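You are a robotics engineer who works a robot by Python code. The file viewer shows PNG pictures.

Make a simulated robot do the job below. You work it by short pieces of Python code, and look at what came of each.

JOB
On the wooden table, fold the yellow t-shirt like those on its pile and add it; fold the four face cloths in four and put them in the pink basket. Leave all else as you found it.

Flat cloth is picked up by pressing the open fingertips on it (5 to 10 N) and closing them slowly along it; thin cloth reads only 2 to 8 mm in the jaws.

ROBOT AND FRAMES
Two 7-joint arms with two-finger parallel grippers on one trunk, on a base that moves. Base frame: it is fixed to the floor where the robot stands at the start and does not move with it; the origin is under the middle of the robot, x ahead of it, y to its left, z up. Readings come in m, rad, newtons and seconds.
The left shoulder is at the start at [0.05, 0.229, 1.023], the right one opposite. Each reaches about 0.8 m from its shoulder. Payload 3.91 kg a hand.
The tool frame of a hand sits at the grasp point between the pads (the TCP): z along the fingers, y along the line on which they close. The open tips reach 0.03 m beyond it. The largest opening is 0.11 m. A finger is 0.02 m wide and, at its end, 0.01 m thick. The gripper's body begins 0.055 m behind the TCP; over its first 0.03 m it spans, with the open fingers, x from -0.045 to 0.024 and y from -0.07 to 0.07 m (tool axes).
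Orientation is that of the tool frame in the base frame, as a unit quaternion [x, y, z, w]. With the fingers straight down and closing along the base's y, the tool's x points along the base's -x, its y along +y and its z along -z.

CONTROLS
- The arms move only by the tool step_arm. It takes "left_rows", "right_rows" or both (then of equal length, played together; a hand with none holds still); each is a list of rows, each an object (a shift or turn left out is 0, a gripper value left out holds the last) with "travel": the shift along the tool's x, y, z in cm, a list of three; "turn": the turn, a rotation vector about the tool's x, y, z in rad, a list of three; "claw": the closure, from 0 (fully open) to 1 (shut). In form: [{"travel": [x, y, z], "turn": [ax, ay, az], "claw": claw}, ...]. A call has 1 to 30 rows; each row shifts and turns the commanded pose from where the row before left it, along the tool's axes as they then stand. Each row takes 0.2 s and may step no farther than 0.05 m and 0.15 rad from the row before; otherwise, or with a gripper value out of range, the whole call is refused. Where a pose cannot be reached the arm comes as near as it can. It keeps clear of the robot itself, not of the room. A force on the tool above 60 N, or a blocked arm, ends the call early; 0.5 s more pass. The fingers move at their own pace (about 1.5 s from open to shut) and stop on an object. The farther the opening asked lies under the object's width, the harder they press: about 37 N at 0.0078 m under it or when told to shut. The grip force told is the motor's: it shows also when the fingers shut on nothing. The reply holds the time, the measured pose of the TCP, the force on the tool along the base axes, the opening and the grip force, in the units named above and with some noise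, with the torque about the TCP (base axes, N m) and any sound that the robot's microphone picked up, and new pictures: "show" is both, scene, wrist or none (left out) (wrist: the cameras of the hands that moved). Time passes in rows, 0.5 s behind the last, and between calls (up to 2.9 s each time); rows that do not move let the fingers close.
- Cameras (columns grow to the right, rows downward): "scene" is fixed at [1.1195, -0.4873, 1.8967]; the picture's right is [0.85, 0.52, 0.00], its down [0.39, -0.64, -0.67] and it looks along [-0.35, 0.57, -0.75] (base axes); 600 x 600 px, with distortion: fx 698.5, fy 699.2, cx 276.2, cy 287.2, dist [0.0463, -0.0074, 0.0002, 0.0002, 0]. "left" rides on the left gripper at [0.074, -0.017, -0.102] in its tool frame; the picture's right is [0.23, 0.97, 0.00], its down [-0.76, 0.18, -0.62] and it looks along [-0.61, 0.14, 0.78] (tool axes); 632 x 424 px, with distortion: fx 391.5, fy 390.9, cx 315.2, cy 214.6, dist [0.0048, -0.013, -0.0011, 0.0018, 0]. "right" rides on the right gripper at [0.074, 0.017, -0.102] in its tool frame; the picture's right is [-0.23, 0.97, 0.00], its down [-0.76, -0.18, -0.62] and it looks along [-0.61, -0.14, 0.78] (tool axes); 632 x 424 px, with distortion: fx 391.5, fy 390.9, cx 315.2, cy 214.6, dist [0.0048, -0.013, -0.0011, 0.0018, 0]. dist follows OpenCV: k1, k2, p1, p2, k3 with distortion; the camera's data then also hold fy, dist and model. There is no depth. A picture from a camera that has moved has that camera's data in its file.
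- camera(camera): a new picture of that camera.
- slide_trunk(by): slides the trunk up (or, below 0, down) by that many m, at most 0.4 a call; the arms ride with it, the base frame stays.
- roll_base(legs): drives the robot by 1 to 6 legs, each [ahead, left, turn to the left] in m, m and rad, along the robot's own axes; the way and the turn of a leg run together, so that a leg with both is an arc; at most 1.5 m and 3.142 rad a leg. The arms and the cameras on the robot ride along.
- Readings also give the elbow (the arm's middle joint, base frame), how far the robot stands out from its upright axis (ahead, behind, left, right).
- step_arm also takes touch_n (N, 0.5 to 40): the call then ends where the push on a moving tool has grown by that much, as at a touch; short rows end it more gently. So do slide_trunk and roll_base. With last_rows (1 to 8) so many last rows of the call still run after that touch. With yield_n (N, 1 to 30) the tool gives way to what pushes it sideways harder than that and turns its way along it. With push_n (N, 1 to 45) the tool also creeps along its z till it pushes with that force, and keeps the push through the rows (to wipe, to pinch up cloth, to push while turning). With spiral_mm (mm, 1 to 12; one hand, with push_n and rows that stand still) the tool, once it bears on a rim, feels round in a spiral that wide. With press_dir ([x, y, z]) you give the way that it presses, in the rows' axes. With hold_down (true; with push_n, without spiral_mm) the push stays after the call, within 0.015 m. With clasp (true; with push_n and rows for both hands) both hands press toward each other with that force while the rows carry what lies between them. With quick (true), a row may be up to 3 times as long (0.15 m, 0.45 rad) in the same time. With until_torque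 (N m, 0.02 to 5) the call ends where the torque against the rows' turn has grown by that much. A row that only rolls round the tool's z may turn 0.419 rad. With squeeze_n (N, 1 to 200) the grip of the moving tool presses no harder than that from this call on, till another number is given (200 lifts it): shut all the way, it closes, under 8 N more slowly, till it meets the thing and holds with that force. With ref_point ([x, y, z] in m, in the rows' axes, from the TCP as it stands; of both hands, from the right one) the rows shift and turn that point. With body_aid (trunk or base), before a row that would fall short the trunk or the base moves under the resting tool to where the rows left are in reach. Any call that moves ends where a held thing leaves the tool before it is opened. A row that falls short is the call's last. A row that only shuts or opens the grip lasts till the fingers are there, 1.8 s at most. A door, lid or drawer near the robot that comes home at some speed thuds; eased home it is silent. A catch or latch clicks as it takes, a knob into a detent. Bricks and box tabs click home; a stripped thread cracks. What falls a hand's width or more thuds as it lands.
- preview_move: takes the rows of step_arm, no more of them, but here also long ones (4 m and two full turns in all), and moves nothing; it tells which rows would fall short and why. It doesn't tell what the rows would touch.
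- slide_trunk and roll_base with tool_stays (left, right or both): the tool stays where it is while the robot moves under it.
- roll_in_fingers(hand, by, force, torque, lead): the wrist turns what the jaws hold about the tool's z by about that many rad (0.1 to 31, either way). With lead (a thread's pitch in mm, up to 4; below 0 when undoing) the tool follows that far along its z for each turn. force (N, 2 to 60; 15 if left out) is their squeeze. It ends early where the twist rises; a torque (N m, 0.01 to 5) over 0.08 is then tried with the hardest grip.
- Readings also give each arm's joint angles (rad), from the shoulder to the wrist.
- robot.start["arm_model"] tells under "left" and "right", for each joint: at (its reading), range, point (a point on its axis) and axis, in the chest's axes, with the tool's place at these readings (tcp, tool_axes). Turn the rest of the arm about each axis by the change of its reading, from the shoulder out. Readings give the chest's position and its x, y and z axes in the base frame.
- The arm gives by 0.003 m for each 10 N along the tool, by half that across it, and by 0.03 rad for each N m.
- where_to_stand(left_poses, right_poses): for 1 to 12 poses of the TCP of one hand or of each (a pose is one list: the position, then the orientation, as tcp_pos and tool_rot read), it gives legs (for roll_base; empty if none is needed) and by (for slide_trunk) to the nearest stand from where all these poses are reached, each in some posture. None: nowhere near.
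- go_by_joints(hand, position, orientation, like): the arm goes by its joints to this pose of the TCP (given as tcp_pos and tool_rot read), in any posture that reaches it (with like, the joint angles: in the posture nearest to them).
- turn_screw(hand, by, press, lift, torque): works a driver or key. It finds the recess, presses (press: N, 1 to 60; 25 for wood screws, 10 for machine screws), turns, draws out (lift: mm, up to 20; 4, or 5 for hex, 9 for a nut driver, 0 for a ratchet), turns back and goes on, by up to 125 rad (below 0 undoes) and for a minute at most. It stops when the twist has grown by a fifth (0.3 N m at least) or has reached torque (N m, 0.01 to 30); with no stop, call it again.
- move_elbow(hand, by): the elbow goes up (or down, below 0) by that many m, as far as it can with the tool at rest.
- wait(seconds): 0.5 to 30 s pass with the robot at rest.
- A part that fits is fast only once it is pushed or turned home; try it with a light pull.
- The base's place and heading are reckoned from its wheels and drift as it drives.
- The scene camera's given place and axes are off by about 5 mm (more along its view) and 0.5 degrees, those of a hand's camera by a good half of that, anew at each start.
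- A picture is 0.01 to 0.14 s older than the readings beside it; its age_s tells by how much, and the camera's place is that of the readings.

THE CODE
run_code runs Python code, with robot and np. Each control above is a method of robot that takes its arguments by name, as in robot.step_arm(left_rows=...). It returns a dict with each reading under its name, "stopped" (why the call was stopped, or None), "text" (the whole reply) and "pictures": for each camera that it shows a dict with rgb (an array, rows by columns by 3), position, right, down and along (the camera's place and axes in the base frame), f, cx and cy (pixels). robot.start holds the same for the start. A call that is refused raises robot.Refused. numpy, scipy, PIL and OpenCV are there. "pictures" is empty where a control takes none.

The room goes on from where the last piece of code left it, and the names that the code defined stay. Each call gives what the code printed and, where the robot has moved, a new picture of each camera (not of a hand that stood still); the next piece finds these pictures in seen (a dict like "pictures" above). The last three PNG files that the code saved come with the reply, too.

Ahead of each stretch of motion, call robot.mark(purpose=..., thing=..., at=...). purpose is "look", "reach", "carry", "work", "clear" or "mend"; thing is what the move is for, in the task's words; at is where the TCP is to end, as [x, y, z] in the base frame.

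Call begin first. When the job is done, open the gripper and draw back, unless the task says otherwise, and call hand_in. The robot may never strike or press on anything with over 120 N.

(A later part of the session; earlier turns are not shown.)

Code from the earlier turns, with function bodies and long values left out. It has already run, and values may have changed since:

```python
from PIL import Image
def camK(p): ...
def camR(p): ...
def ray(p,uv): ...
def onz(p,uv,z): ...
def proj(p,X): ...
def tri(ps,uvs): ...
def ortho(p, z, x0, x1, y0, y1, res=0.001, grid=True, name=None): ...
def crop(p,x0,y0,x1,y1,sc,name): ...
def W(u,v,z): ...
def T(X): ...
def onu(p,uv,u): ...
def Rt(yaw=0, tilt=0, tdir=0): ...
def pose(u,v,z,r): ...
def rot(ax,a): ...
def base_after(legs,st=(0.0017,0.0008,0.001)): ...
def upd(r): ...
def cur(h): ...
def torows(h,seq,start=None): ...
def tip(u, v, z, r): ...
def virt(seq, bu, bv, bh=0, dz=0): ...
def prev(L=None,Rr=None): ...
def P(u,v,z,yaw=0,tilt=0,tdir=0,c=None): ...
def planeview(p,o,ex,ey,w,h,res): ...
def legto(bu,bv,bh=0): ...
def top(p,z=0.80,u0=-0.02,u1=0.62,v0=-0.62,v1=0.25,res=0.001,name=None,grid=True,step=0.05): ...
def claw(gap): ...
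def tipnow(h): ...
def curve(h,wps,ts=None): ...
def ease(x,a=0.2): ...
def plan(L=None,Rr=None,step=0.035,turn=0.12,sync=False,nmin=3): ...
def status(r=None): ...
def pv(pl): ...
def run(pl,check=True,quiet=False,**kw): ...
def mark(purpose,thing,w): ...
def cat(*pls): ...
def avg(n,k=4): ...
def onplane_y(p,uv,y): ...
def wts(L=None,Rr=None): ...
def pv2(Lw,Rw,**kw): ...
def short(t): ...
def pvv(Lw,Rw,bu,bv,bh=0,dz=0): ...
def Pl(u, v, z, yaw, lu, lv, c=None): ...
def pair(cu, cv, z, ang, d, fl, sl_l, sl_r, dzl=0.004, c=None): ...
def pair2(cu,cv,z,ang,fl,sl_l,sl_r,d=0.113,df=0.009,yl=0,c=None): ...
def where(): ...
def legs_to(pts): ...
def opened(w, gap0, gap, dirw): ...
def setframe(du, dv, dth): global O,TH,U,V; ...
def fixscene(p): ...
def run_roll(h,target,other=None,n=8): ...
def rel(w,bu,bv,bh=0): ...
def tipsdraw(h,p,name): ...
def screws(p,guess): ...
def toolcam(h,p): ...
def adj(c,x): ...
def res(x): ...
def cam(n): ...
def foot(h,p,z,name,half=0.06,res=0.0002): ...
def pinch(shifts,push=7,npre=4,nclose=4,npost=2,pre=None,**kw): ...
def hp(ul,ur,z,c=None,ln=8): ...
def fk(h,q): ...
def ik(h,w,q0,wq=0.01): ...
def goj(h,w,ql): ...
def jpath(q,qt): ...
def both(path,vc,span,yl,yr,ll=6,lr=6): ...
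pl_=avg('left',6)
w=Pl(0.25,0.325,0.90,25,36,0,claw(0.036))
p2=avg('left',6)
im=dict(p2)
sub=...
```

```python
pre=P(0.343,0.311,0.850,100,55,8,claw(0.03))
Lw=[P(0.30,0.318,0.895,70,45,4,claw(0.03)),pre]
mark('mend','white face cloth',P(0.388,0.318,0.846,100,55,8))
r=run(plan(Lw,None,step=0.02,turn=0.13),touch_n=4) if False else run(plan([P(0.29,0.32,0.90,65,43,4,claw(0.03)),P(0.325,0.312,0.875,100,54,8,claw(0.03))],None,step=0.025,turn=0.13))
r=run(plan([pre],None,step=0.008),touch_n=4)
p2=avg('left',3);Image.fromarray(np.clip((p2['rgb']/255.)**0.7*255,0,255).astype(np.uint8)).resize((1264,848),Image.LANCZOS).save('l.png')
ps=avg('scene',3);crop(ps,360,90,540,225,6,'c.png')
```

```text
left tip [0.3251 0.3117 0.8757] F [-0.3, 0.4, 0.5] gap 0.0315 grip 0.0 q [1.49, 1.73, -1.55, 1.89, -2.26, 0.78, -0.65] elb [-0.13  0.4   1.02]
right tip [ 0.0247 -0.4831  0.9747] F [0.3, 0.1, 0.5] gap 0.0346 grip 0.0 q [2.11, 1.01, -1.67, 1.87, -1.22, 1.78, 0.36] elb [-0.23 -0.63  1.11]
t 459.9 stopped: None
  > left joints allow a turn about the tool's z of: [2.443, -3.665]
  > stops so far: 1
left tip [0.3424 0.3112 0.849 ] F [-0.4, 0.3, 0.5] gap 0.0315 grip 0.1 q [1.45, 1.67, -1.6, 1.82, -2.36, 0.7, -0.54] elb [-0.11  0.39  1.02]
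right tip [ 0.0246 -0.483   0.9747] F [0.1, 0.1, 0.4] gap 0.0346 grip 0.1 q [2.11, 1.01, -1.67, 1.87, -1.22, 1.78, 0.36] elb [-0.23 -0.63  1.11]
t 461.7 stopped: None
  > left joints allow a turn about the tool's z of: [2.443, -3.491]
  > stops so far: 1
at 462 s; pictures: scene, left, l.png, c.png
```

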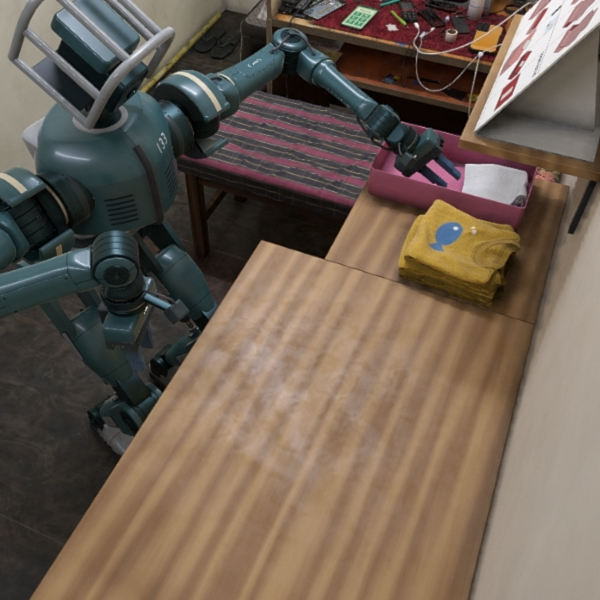

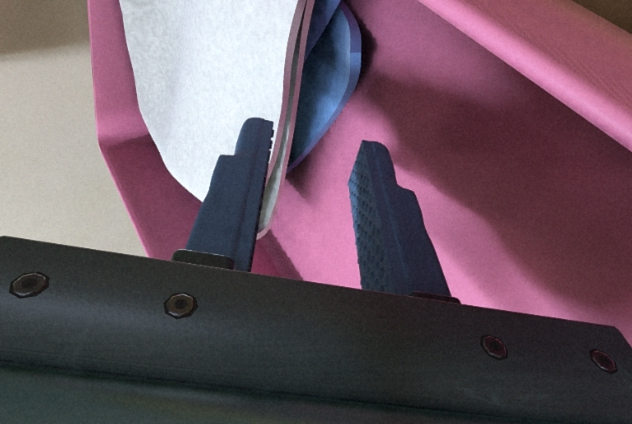

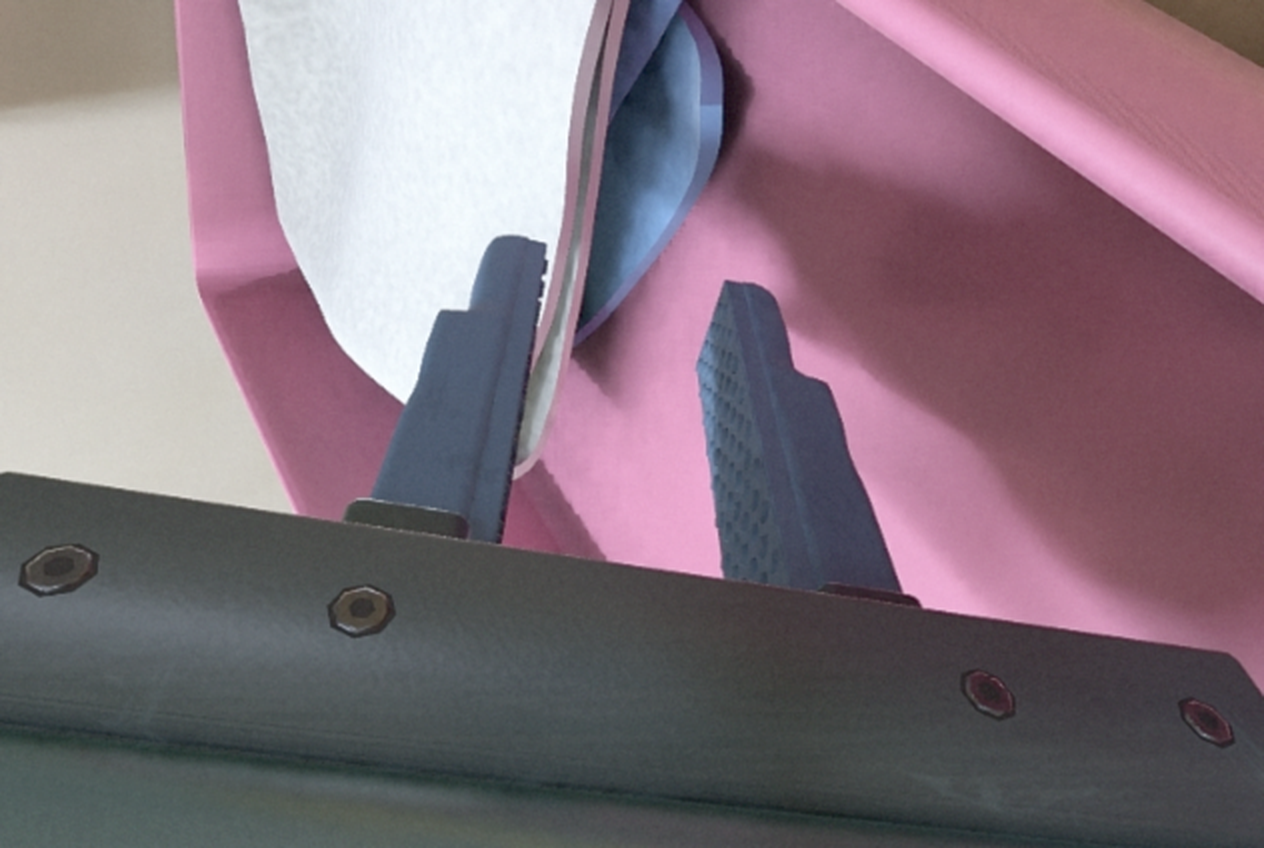

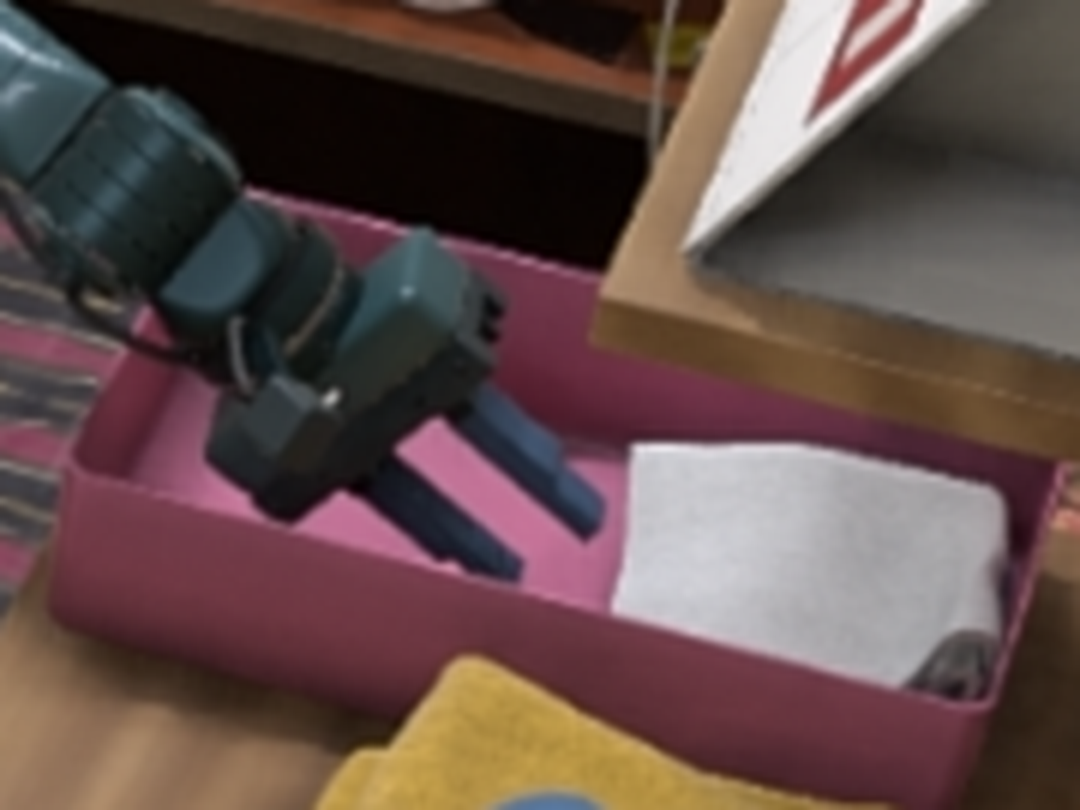

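```python
for px in [(306,20),(297,100),(288,170),(284,100),(277,160)]:
    d=ray(p2,[px])[0];o=np.array(p2['position']);a=W(0.383,0.243,0);b=W(0.353,0.378,0);nn=np.cross(b-a,[0,0,1]);t=((a-o)@nn)/(d@nn);print(px,T(o+d*t).round(3))
g=P(0.388,0.318,0.848,100,55,8,claw(0.03))
r=run(plan([g],None,step=0.008),touch_n=4)
Image.fromarray(cam('left')['rgb']).save('l0.png')
c=(g[0],g[1],1.0)
r=run({'left':[c,c,c]})
```

```text
(306, 20) [0.376 0.277 0.846]
(297, 100) [0.369 0.307 0.843]
(288, 170) [0.361 0.34  0.84 ]
(284, 100) [0.369 0.306 0.85 ]
(277, 160) [0.363 0.334 0.848]
left tip [0.3885 0.3179 0.8487] F [-0.5, 0.3, 0.4] gap 0.0294 grip 0.0 q [1.44, 1.54, -1.58, 1.62, -2.27, 0.65, -0.65] elb [-0.07  0.38  1.02]
right tip [ 0.0247 -0.4831  0.9747] F [0.4, 0.0, 0.4] gap 0.0346 grip 0.0 q [2.11, 1.01, -1.67, 1.87, -1.22, 1.78, 0.36] elb [-0.23 -0.63  1.11]
t 464.5 stopped: None
  > left joints allow a turn about the tool's z of: [2.269, -3.665]
  > stops so far: 1
left tip [0.388  0.3177 0.8483] F [-0.2, 0.4, 0.7] gap 0.0066 grip 20.5 q [1.44, 1.54, -1.58, 1.63, -2.3, 0.66, -0.63] elb [-0.07  0.38  1.02]
right tip [ 0.0247 -0.483   0.9747] F [0.2, 0.2, 0.4] gap 0.0346 grip 0.0 q [2.11, 1.01, -1.67, 1.87, -1.22, 1.78, 0.36] elb [-0.23 -0.63  1.11]
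t 465.5 stopped: None
  > left joints allow a turn about the tool's z of: [2.269, -3.665]
  > stops so far: 1
at 466 s; pictures: scene, left, l0.png
```

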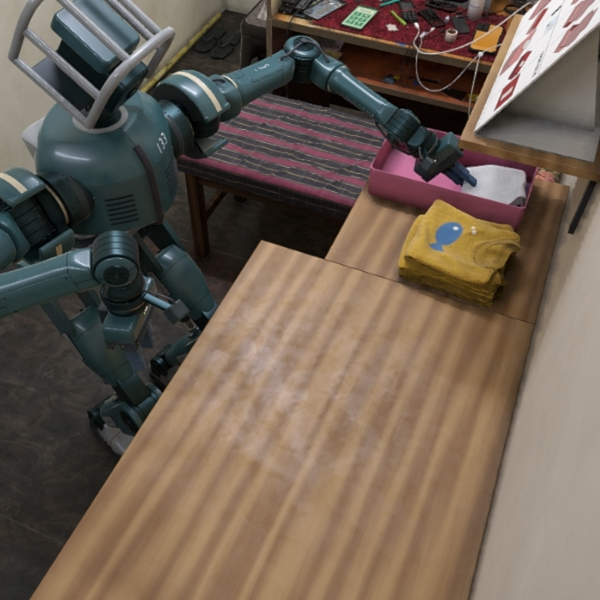

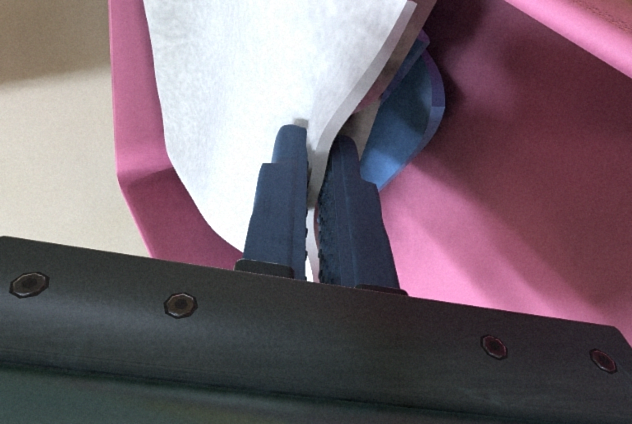

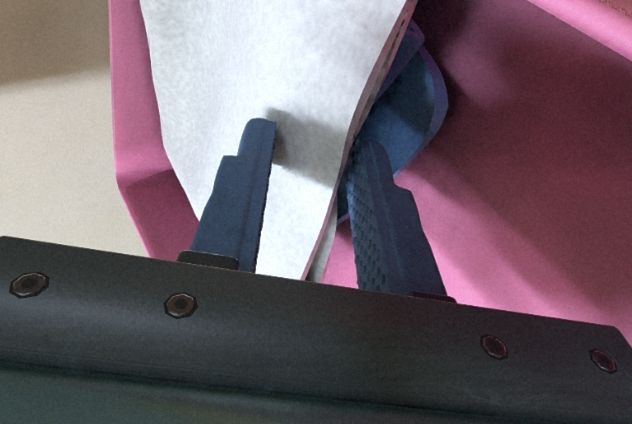

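```python
Lw=[P(0.385,0.32,0.90,98,52,6),P(0.34,0.325,0.98,95,46,3),P(0.25,0.33,1.055,92,40,0),P(0.13,0.335,1.085,92,36,0)]
mark('mend','white face cloth',Lw[-1])
r=run(plan(Lw,None,step=0.024))
ps=avg('scene',3);crop(ps,320,20,550,225,5,'c.png')
```

```text
left tip [0.1298 0.3347 1.085 ] F [-0.1, 0.1, -0.2] gap 0.0058 grip 33.0 q [2.0, 1.77, -0.98, 1.88, -1.58, 1.97, -1.23] elb [-0.15  0.4   1.01]
right tip [ 0.0247 -0.483   0.9747] F [0.4, 0.1, 0.5] gap 0.0346 grip 0.1 q [2.12, 1.0, -1.67, 1.87, -1.22, 1.78, 0.36] elb [-0.23 -0.63  1.11]
t 470.3 stopped: None
  > left joints allow a turn about the tool's z of: [1.745, -4.189]
  > stops so far: 1
at 470 s; pictures: scene, left, c.png
```

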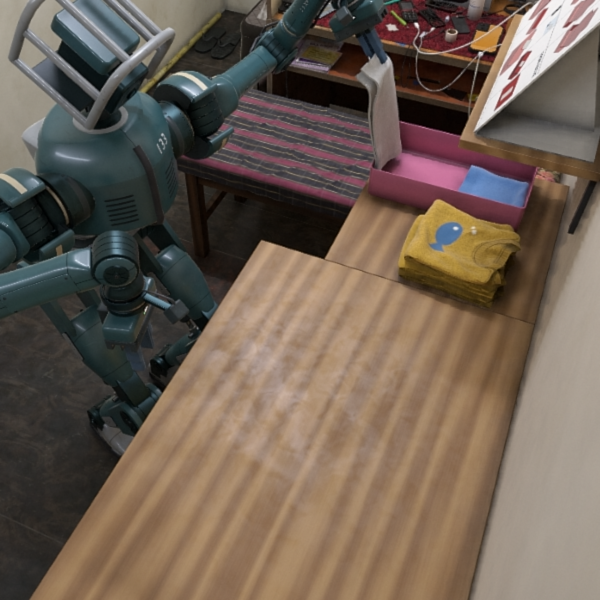

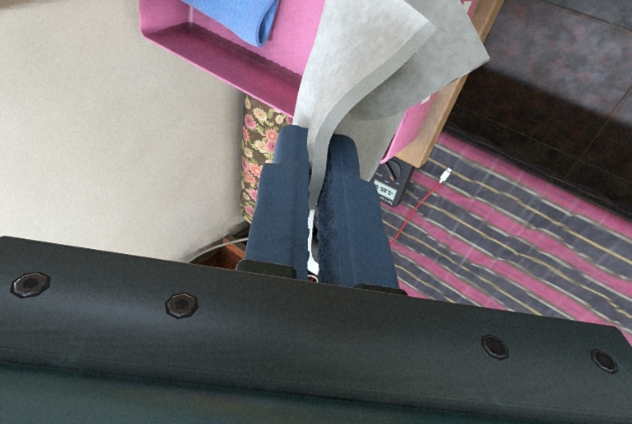

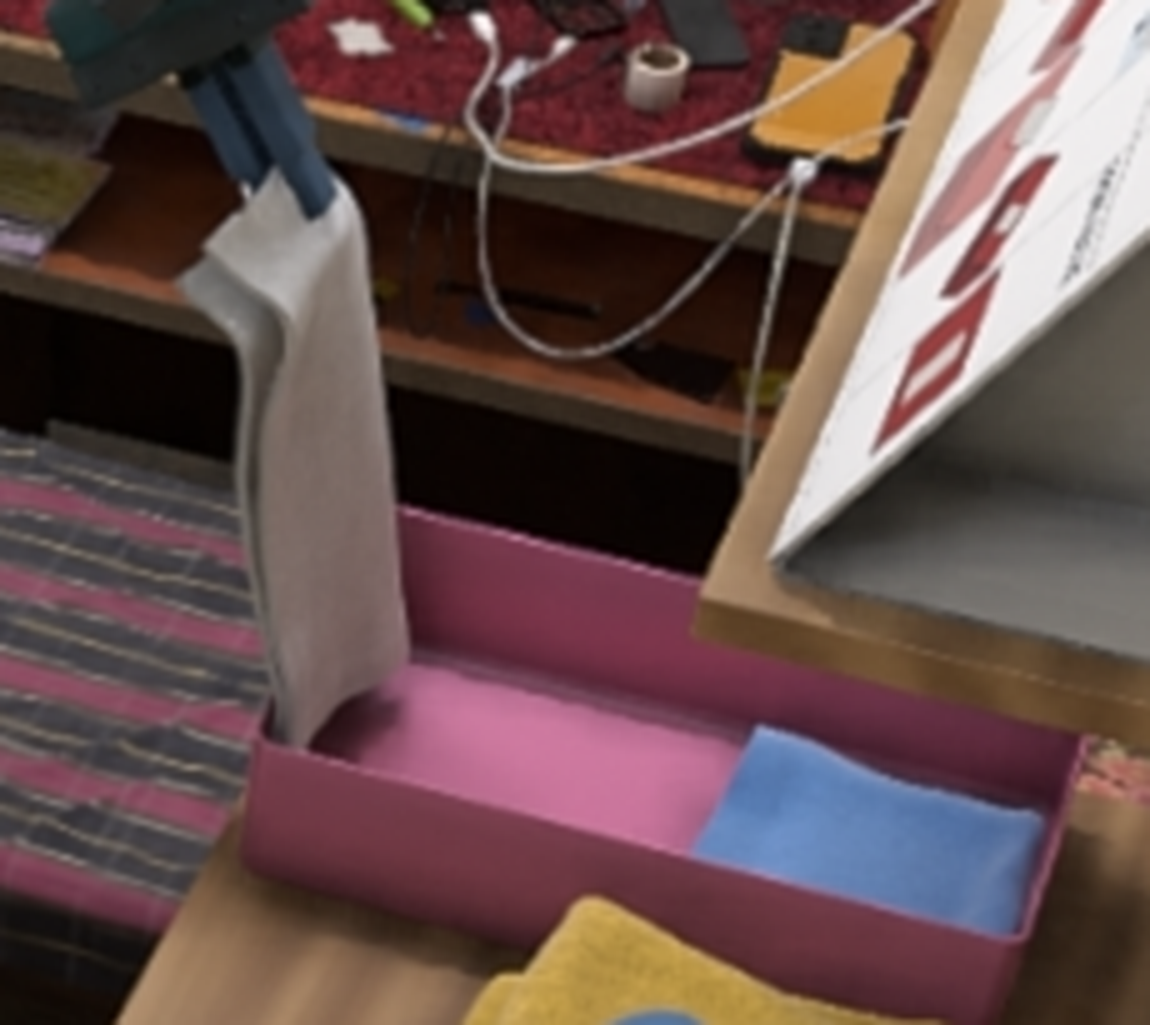

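```python
W1=[P(0.065,0.335,1.125,92,44),P(0.035,0.335,1.11,92,44),P(0.06,0.335,1.02,92,30),P(0.12,0.335,0.955,92,17)]
W2=[P(0.21,0.336,0.925,92,12),P(0.30,0.338,0.905,92,14),P(0.385,0.34,0.912,92,24)]
pl=plan(W1+W2,None,step=0.026);print(pv(pl))
mark('work','white face cloth',W2[-1])
r=run(pl)
ps=avg('scene',3);crop(ps,350,90,540,225,6,'c.png')
```

```text
every row is in reach
left tip [0.3852 0.3413 0.9121] F [-0.5, -0.2, -0.1] gap 0.0058 grip 32.6 q [1.36, 1.18, -0.86, 1.0, -1.94, 1.54, -1.53] elb [0.02 0.32 1.01]
right tip [ 0.0247 -0.4831  0.9747] F [0.6, 0.2, 0.4] gap 0.0346 grip 0.0 q [2.11, 1.01, -1.68, 1.88, -1.23, 1.78, 0.36] elb [-0.23 -0.63  1.11]
t 478.0 stopped: None
  > left joints allow a turn about the tool's z of: [1.396, -4.538]
  > stops so far: 1
at 478 s; pictures: scene, left, c.png
```

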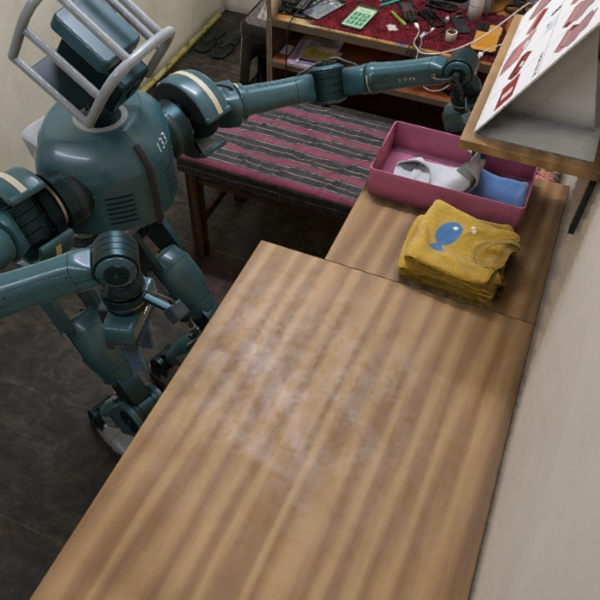

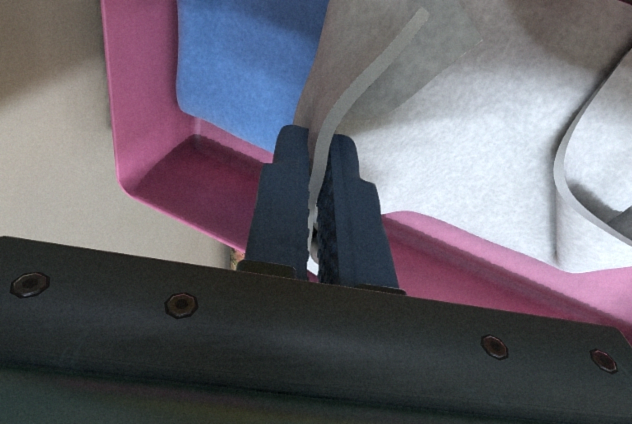

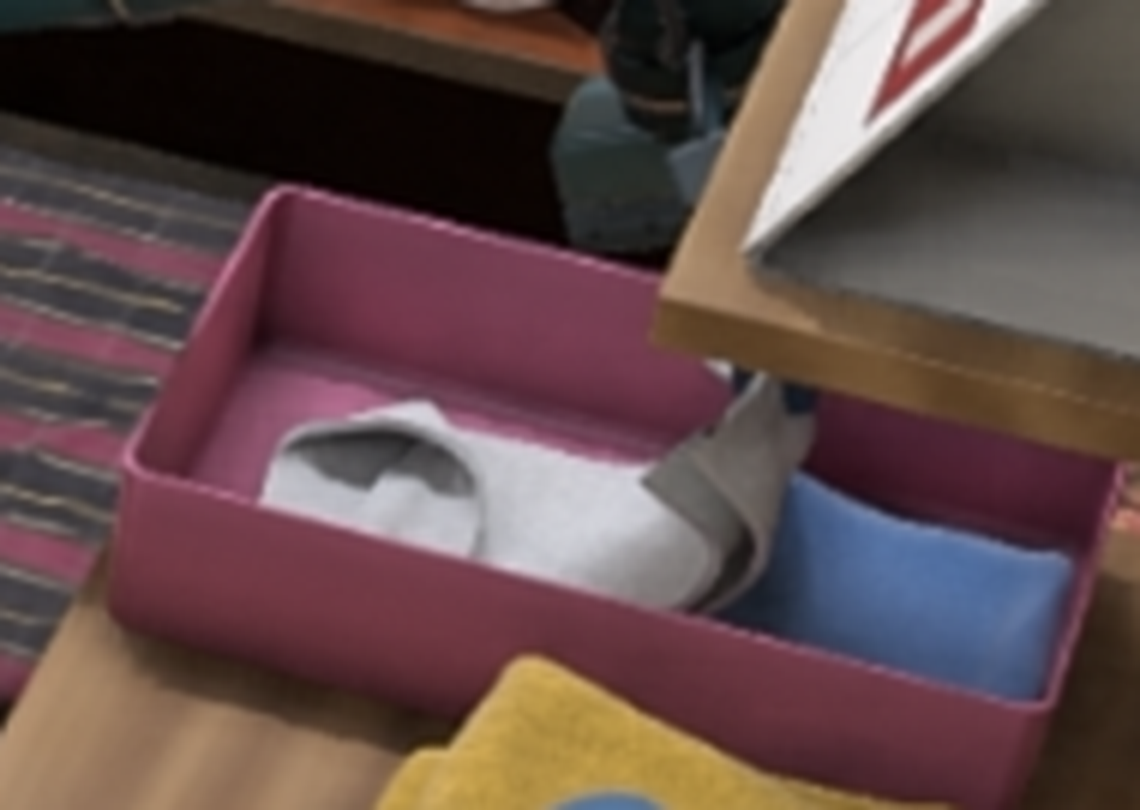

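```python
Lw=[P(0.33,0.338,0.985,92,32),P(0.26,0.337,1.06,92,38),P(0.205,0.337,1.095,92,40)]
mark('mend','white face cloth',Lw[-1])
r=run(plan(Lw,None,step=0.026))
ps=avg('scene',3);crop(ps,350,20,540,225,5,'c.png')
```

```text
left tip [0.2035 0.3368 1.0934] F [-0.5, 0.5, -0.2] gap 0.0058 grip 32.1 q [1.51, 1.7, -0.66, 1.73, -1.64, 1.73, -1.26] elb [-0.13  0.4   1.04]
right tip [ 0.0247 -0.483   0.9747] F [0.5, 0.1, 0.4] gap 0.0346 grip 0.1 q [2.11, 1.0, -1.67, 1.87, -1.22, 1.78, 0.36] elb [-0.23 -0.63  1.11]
t 481.2 stopped: None
  > left joints allow a turn about the tool's z of: [1.745, -4.189]
  > stops so far: 1
at 481 s; pictures: scene, left, c.png
```

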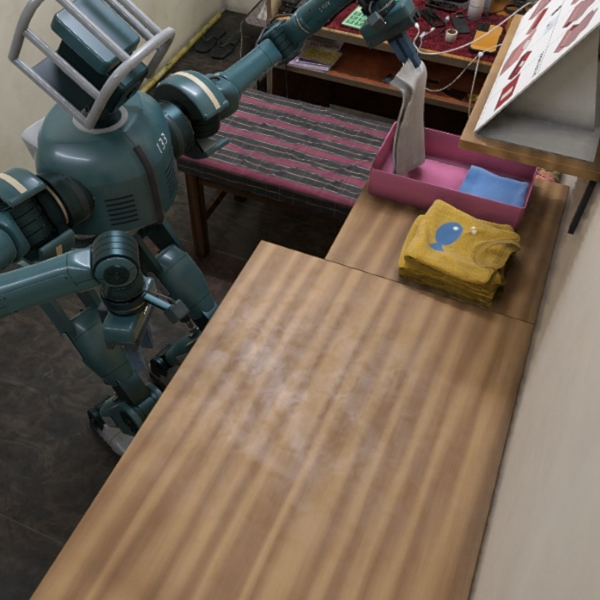

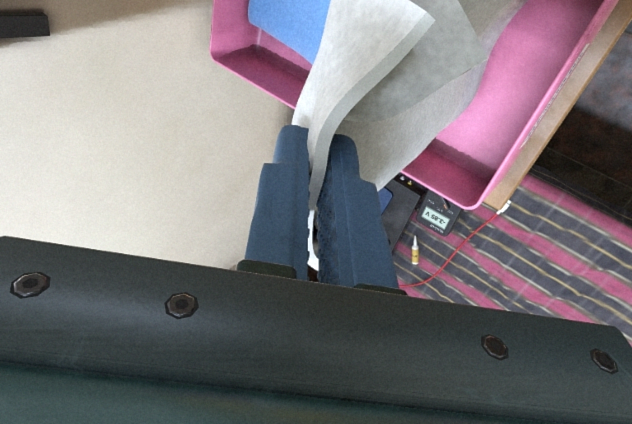

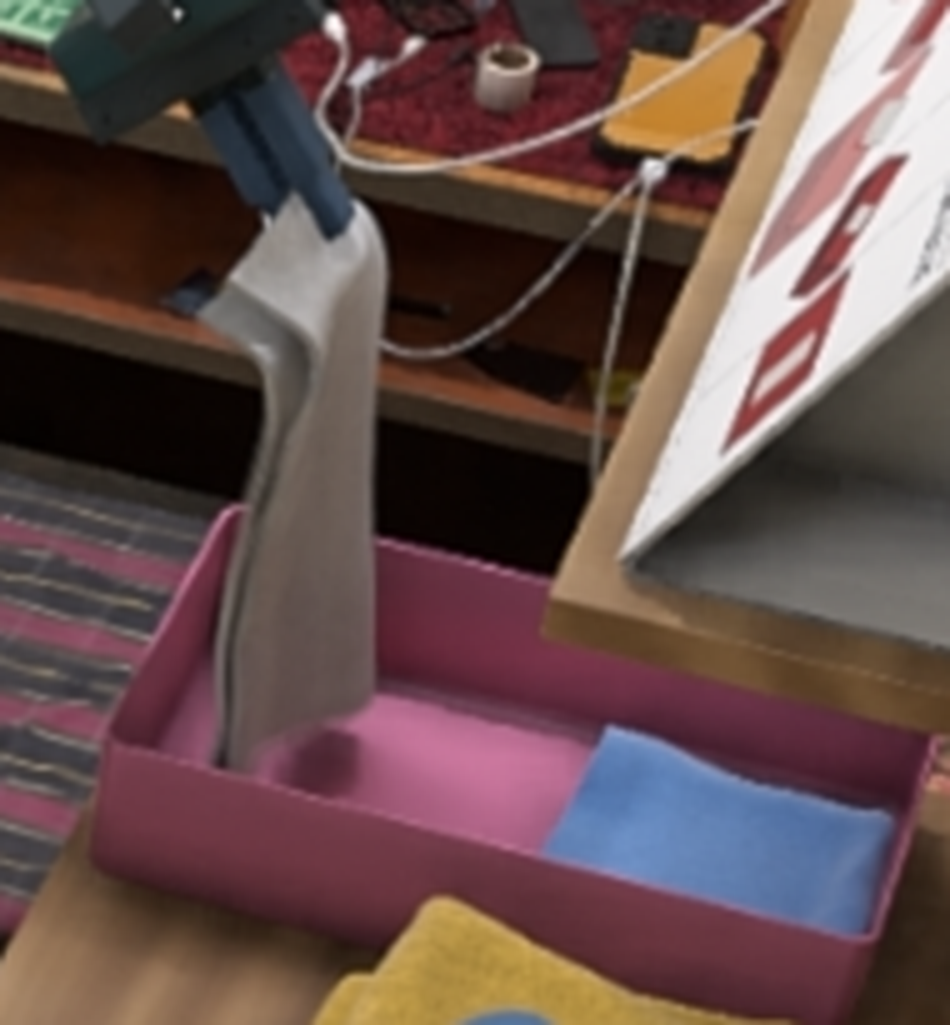

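```python
Lw=[P(0.175,0.337,1.086,93,40),P(0.20,0.337,1.066,94,38),P(0.25,0.338,1.04,94,35),P(0.31,0.339,0.985,94,30),P(0.36,0.34,0.925,93,24)]
mark('work','white face cloth',Lw[-1])
r=run(plan(Lw,None,step=0.02))
ps=avg('scene',3);crop(ps,350,90,540,225,6,'c.png')
```

```text
left tip [0.3612 0.3396 0.9259] F [-0.3, 0.1, 0.3] gap 0.0058 grip 31.6 q [1.37, 1.27, -0.9, 1.15, -1.87, 1.56, -1.45] elb [-0.01  0.34  1.01]
right tip [ 0.0246 -0.483   0.9748] F [0.2, 0.3, 0.4] gap 0.0346 grip 0.0 q [2.11, 1.01, -1.68, 1.87, -1.22, 1.78, 0.36] elb [-0.23 -0.63  1.11]
t 485.9 stopped: None
  > left joints allow a turn about the tool's z of: [1.571, -4.538]
  > stops so far: 1
at 486 s; pictures: scene, left, c.png
```

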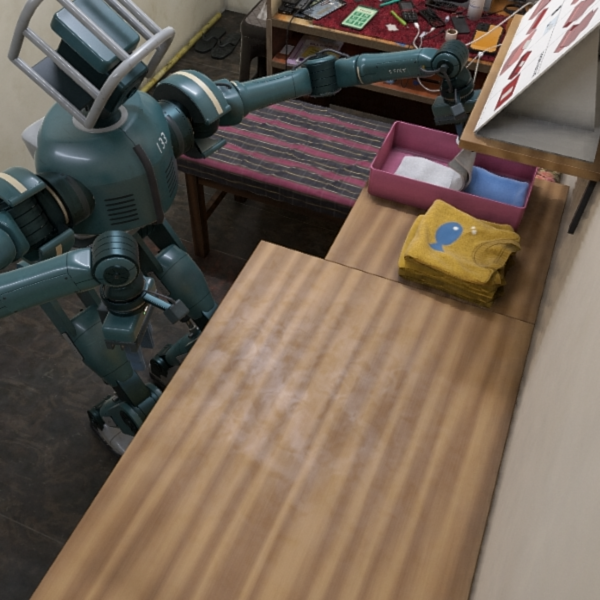

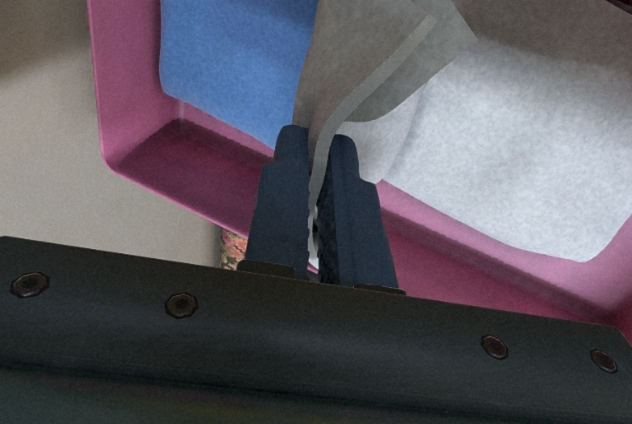

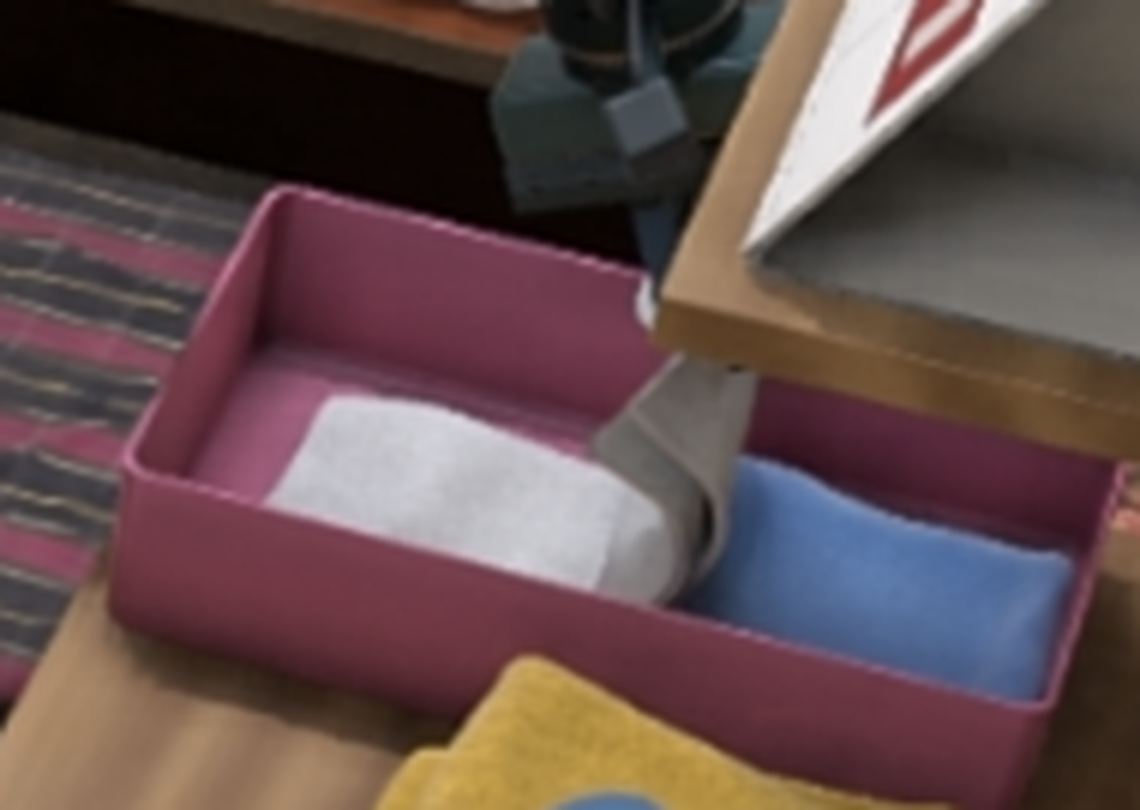

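```python
p2=avg('left',2);X,e=tri([ps,p2],[(404.2,155.7),(591,261)]);print(T(X),e)
print([np.round(T(x),3) for x in onz(p2,[(631,200),(500,245),(385,183)],0.818)], T(onz(ps,[(394.5,173)],0.815)[0]))
Lw=[P(0.315,0.339,0.915,93,22),P(0.265,0.338,0.893,93,19),P(0.228,0.337,0.868,93,16)]
r=run(plan(Lw,None,step=0.016))
ps=avg('scene',3);crop(ps,350,90,540,225,6,'c.png')
p2=avg('left',2);Image.fromarray(np.clip((p2['rgb']/255.)**0.8*255,0,255).astype(np.uint8)).resize((1264,848),Image.LANCZOS).save('l.png')
```

```text
[0.21135272 0.37774054 0.83165567] [array([ 0., -0.]), array([-0. , -0.1])]
[array([0.213, 0.341, 0.818]), array([0.252, 0.402, 0.818]), array([0.336, 0.397, 0.818])] [0.20528683 0.32532977 0.815     ]
left tip [0.2277 0.3368 0.8678] F [-0.1, 0.0, 0.2] gap 0.0058 grip 32.5 q [1.13, 1.73, -1.01, 1.69, -1.56, 1.4, -1.26] elb [-0.13  0.39  1.04]
right tip [ 0.0247 -0.483   0.9747] F [0.3, 0.4, 0.3] gap 0.0346 grip 0.0 q [2.11, 1.01, -1.68, 1.87, -1.22, 1.78, 0.36] elb [-0.23 -0.63  1.11]
t 488.6 stopped: None
  > left joints allow a turn about the tool's z of: [1.745, -4.189]
  > stops so far: 1
at 489 s; pictures: scene, left, c.png, l.png
```

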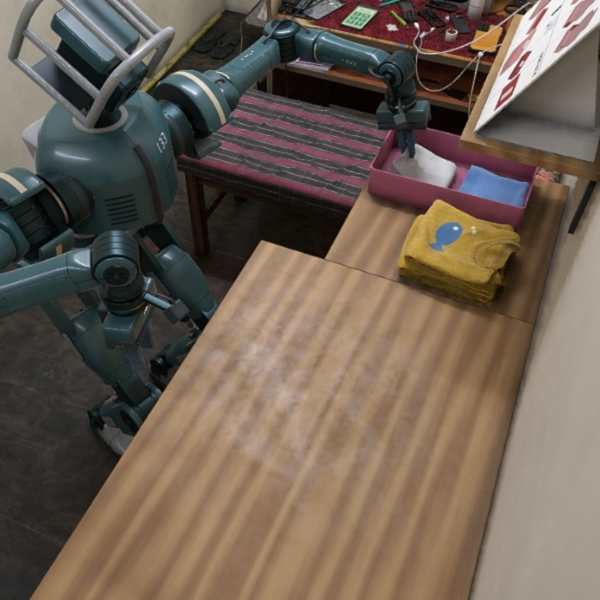

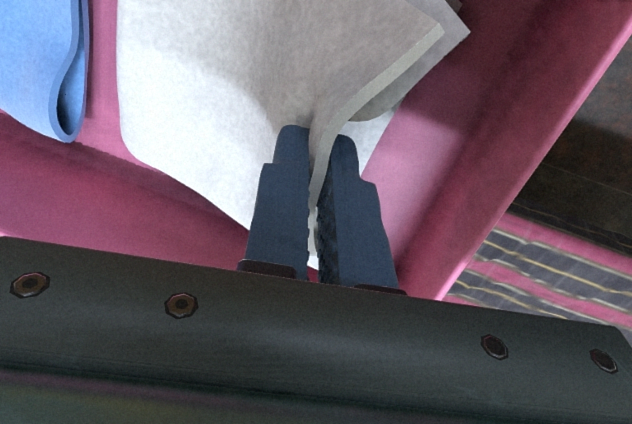

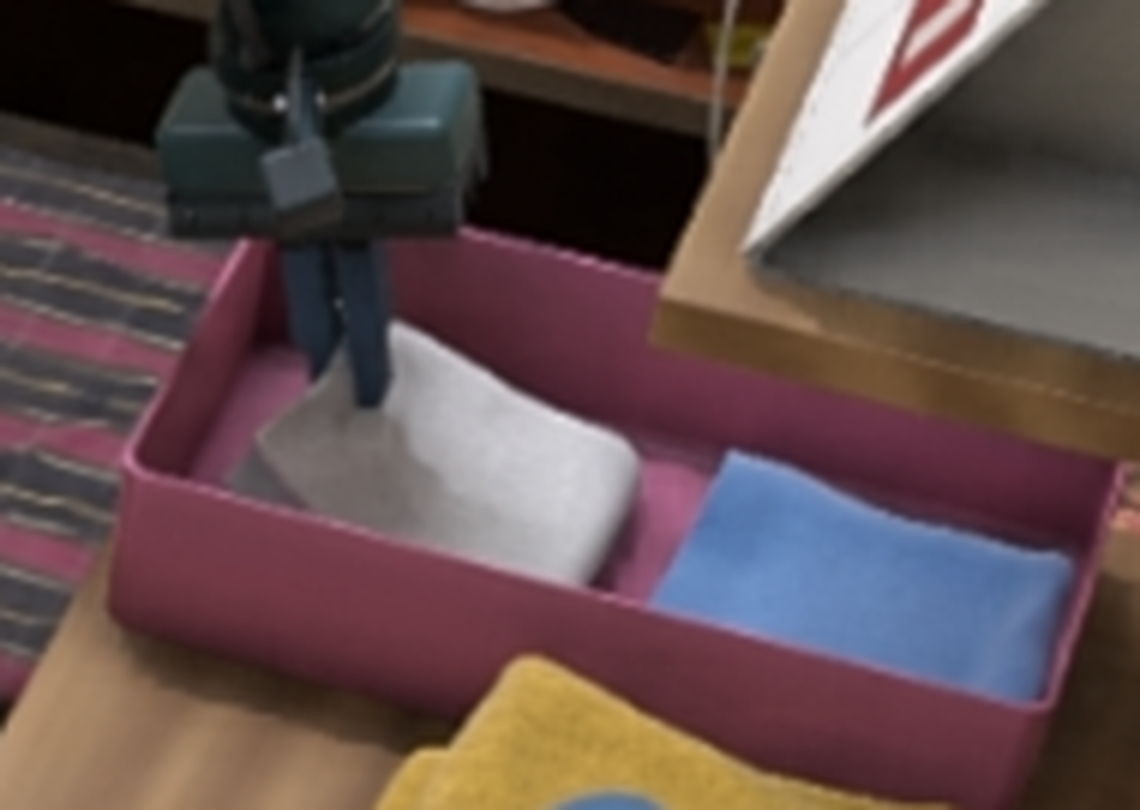

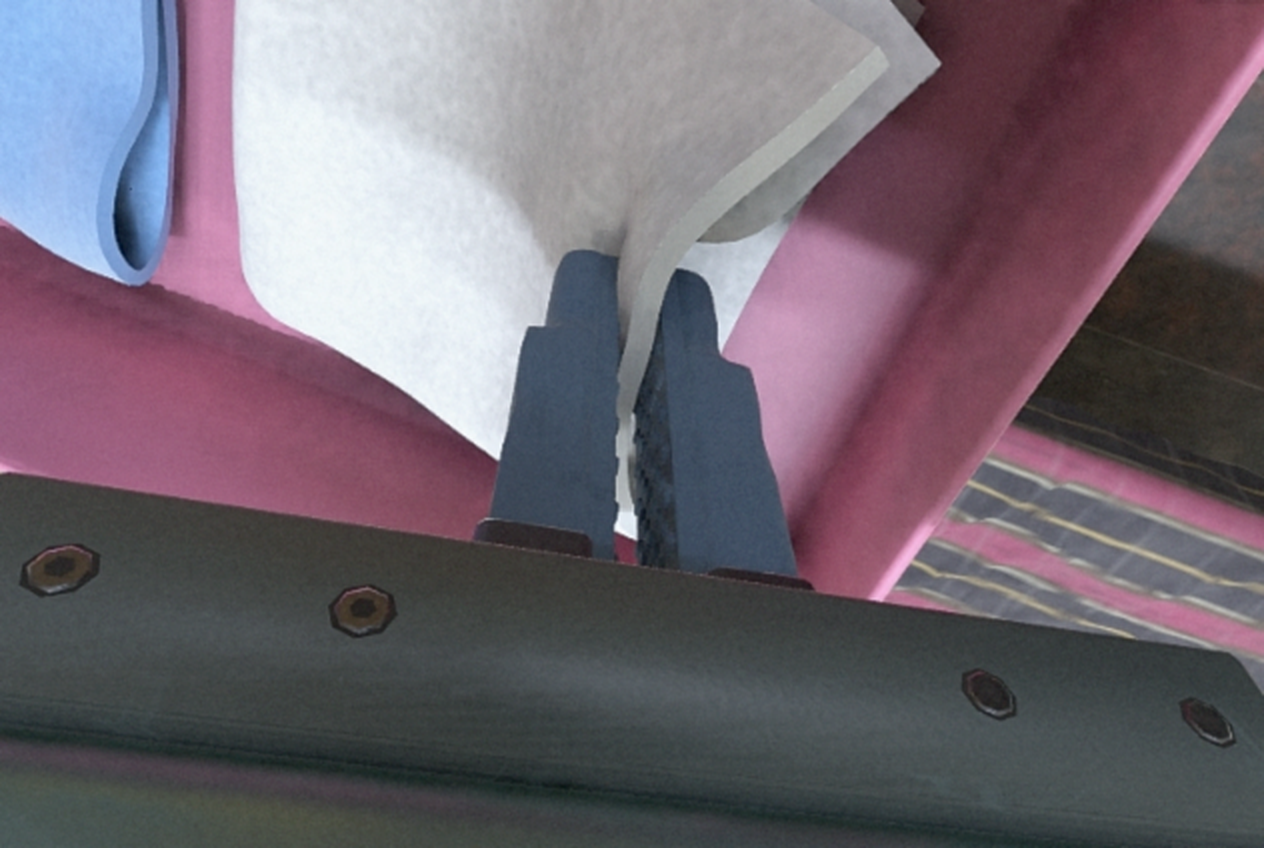

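```python
a=P(0.229,0.333,0.838,93,14);o=P(0.224,0.333,0.84,93,14,0,claw(0.02))
r=run(plan([a],None,step=0.012),quiet=True);run({'left':[o,o,o]},quiet=True)
Lw=[P(0.222,0.333,0.88,93,13),Pl(0.235,0.32,0.93,92,14,-8),Pl(0.25,0.30,0.965,92,17,-17,claw(0.05))]
mark('clear','white face cloth',Lw[-1])
r=run(plan(Lw,None,step=0.028))
ps=avg('scene',3);crop(ps,350,90,540,225,6,'c.png')
p2=avg('left',2);Image.fromarray(np.clip((p2['rgb']/255.)**0.8*255,0,255).astype(np.uint8)).resize((1264,848),Image.LANCZOS).save('l.png')
```

```text
left tip [0.2497 0.3001 0.9655] F [-0.2, 0.1, 0.0] gap 0.0506 grip 0.0 q [1.25, 1.54, -0.76, 1.44, -1.41, 1.71, -1.31] elb [-0.08  0.38  1.03]
right tip [ 0.0246 -0.483   0.9748] F [0.2, 0.3, 0.4] gap 0.0346 grip 0.1 q [2.11, 1.01, -1.68, 1.87, -1.22, 1.78, 0.36] elb [-0.23 -0.63  1.11]
t 492.4 stopped: None
  > left joints allow a turn about the tool's z of: [1.571, -4.189]
  > stops so far: 1
at 492 s; pictures: scene, left, c.png, l.png
```

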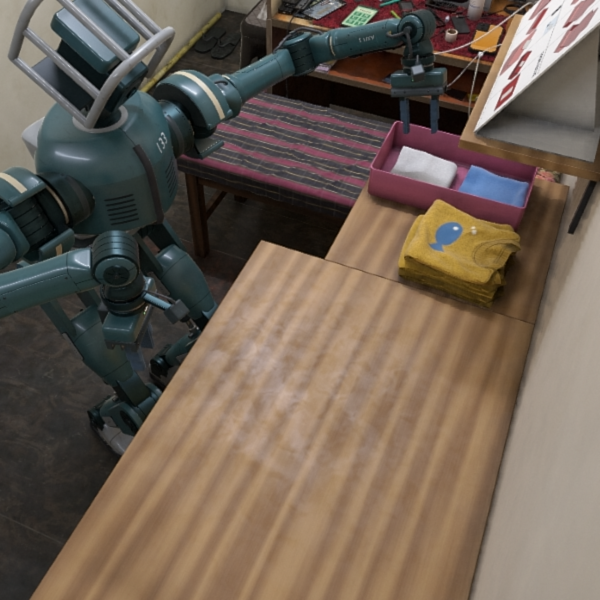

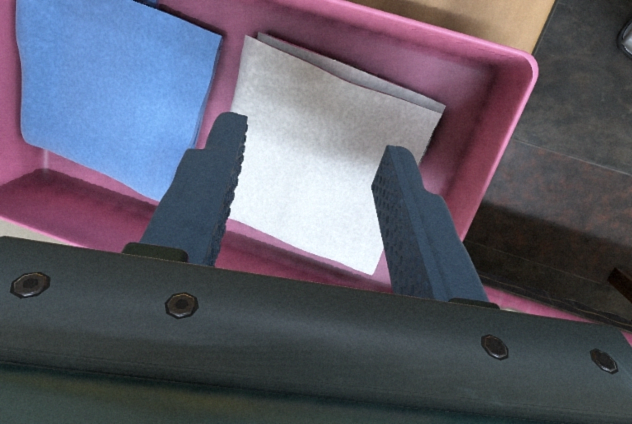

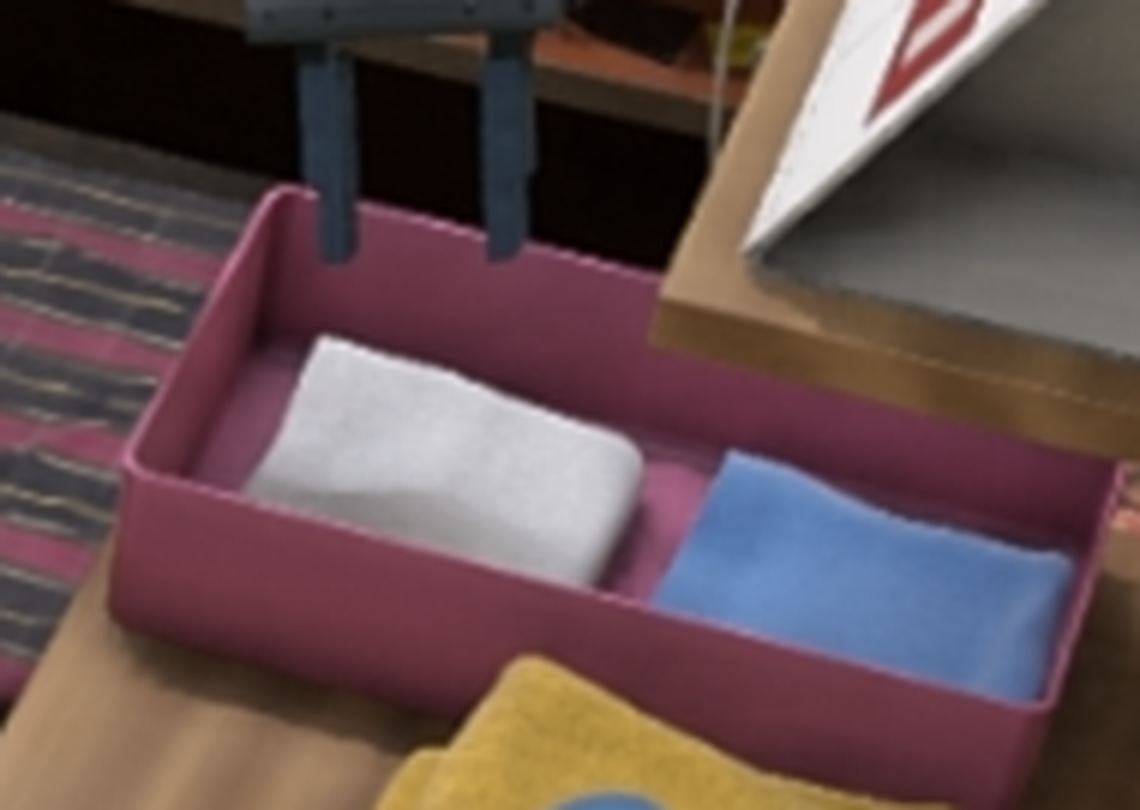

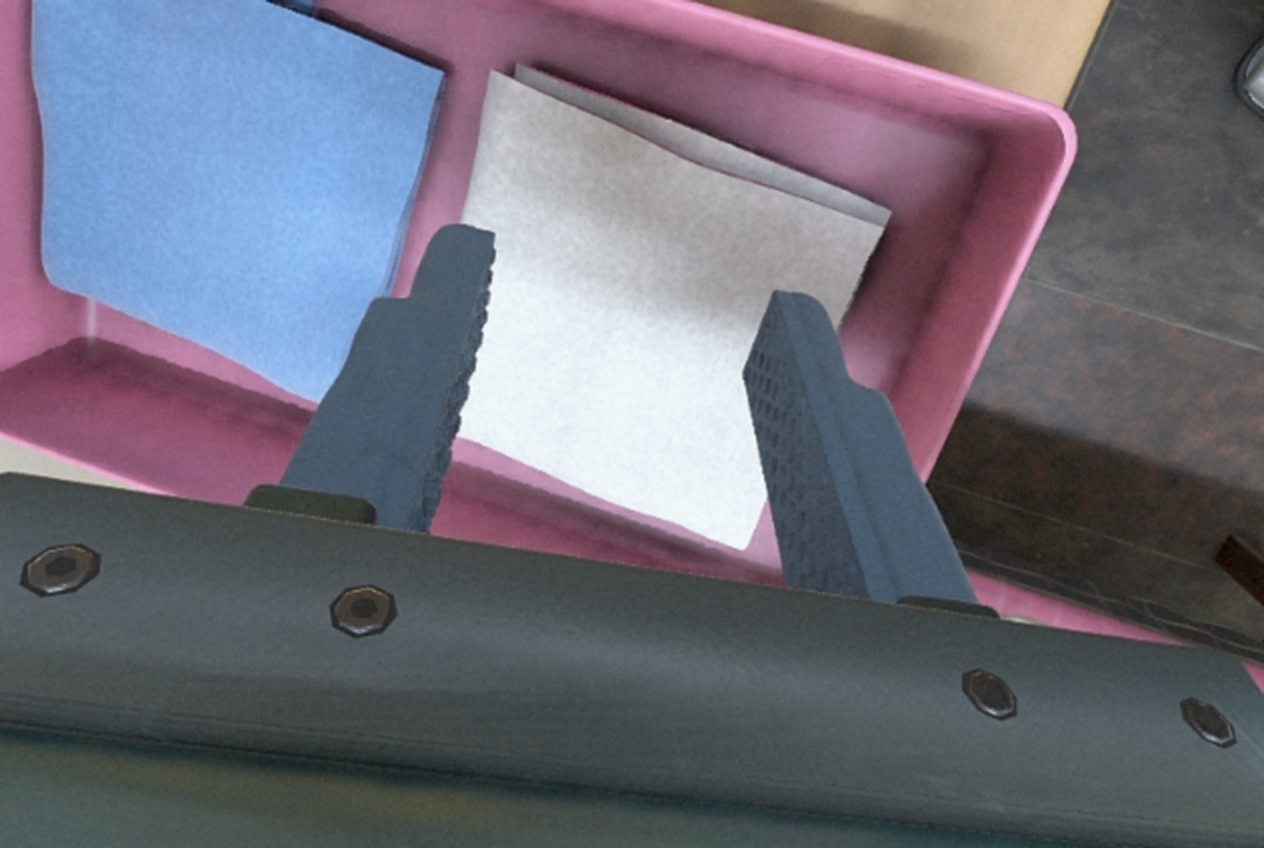

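```python
where()
```

```text
at 492 s; pictures: none, as the robot has not moved
```

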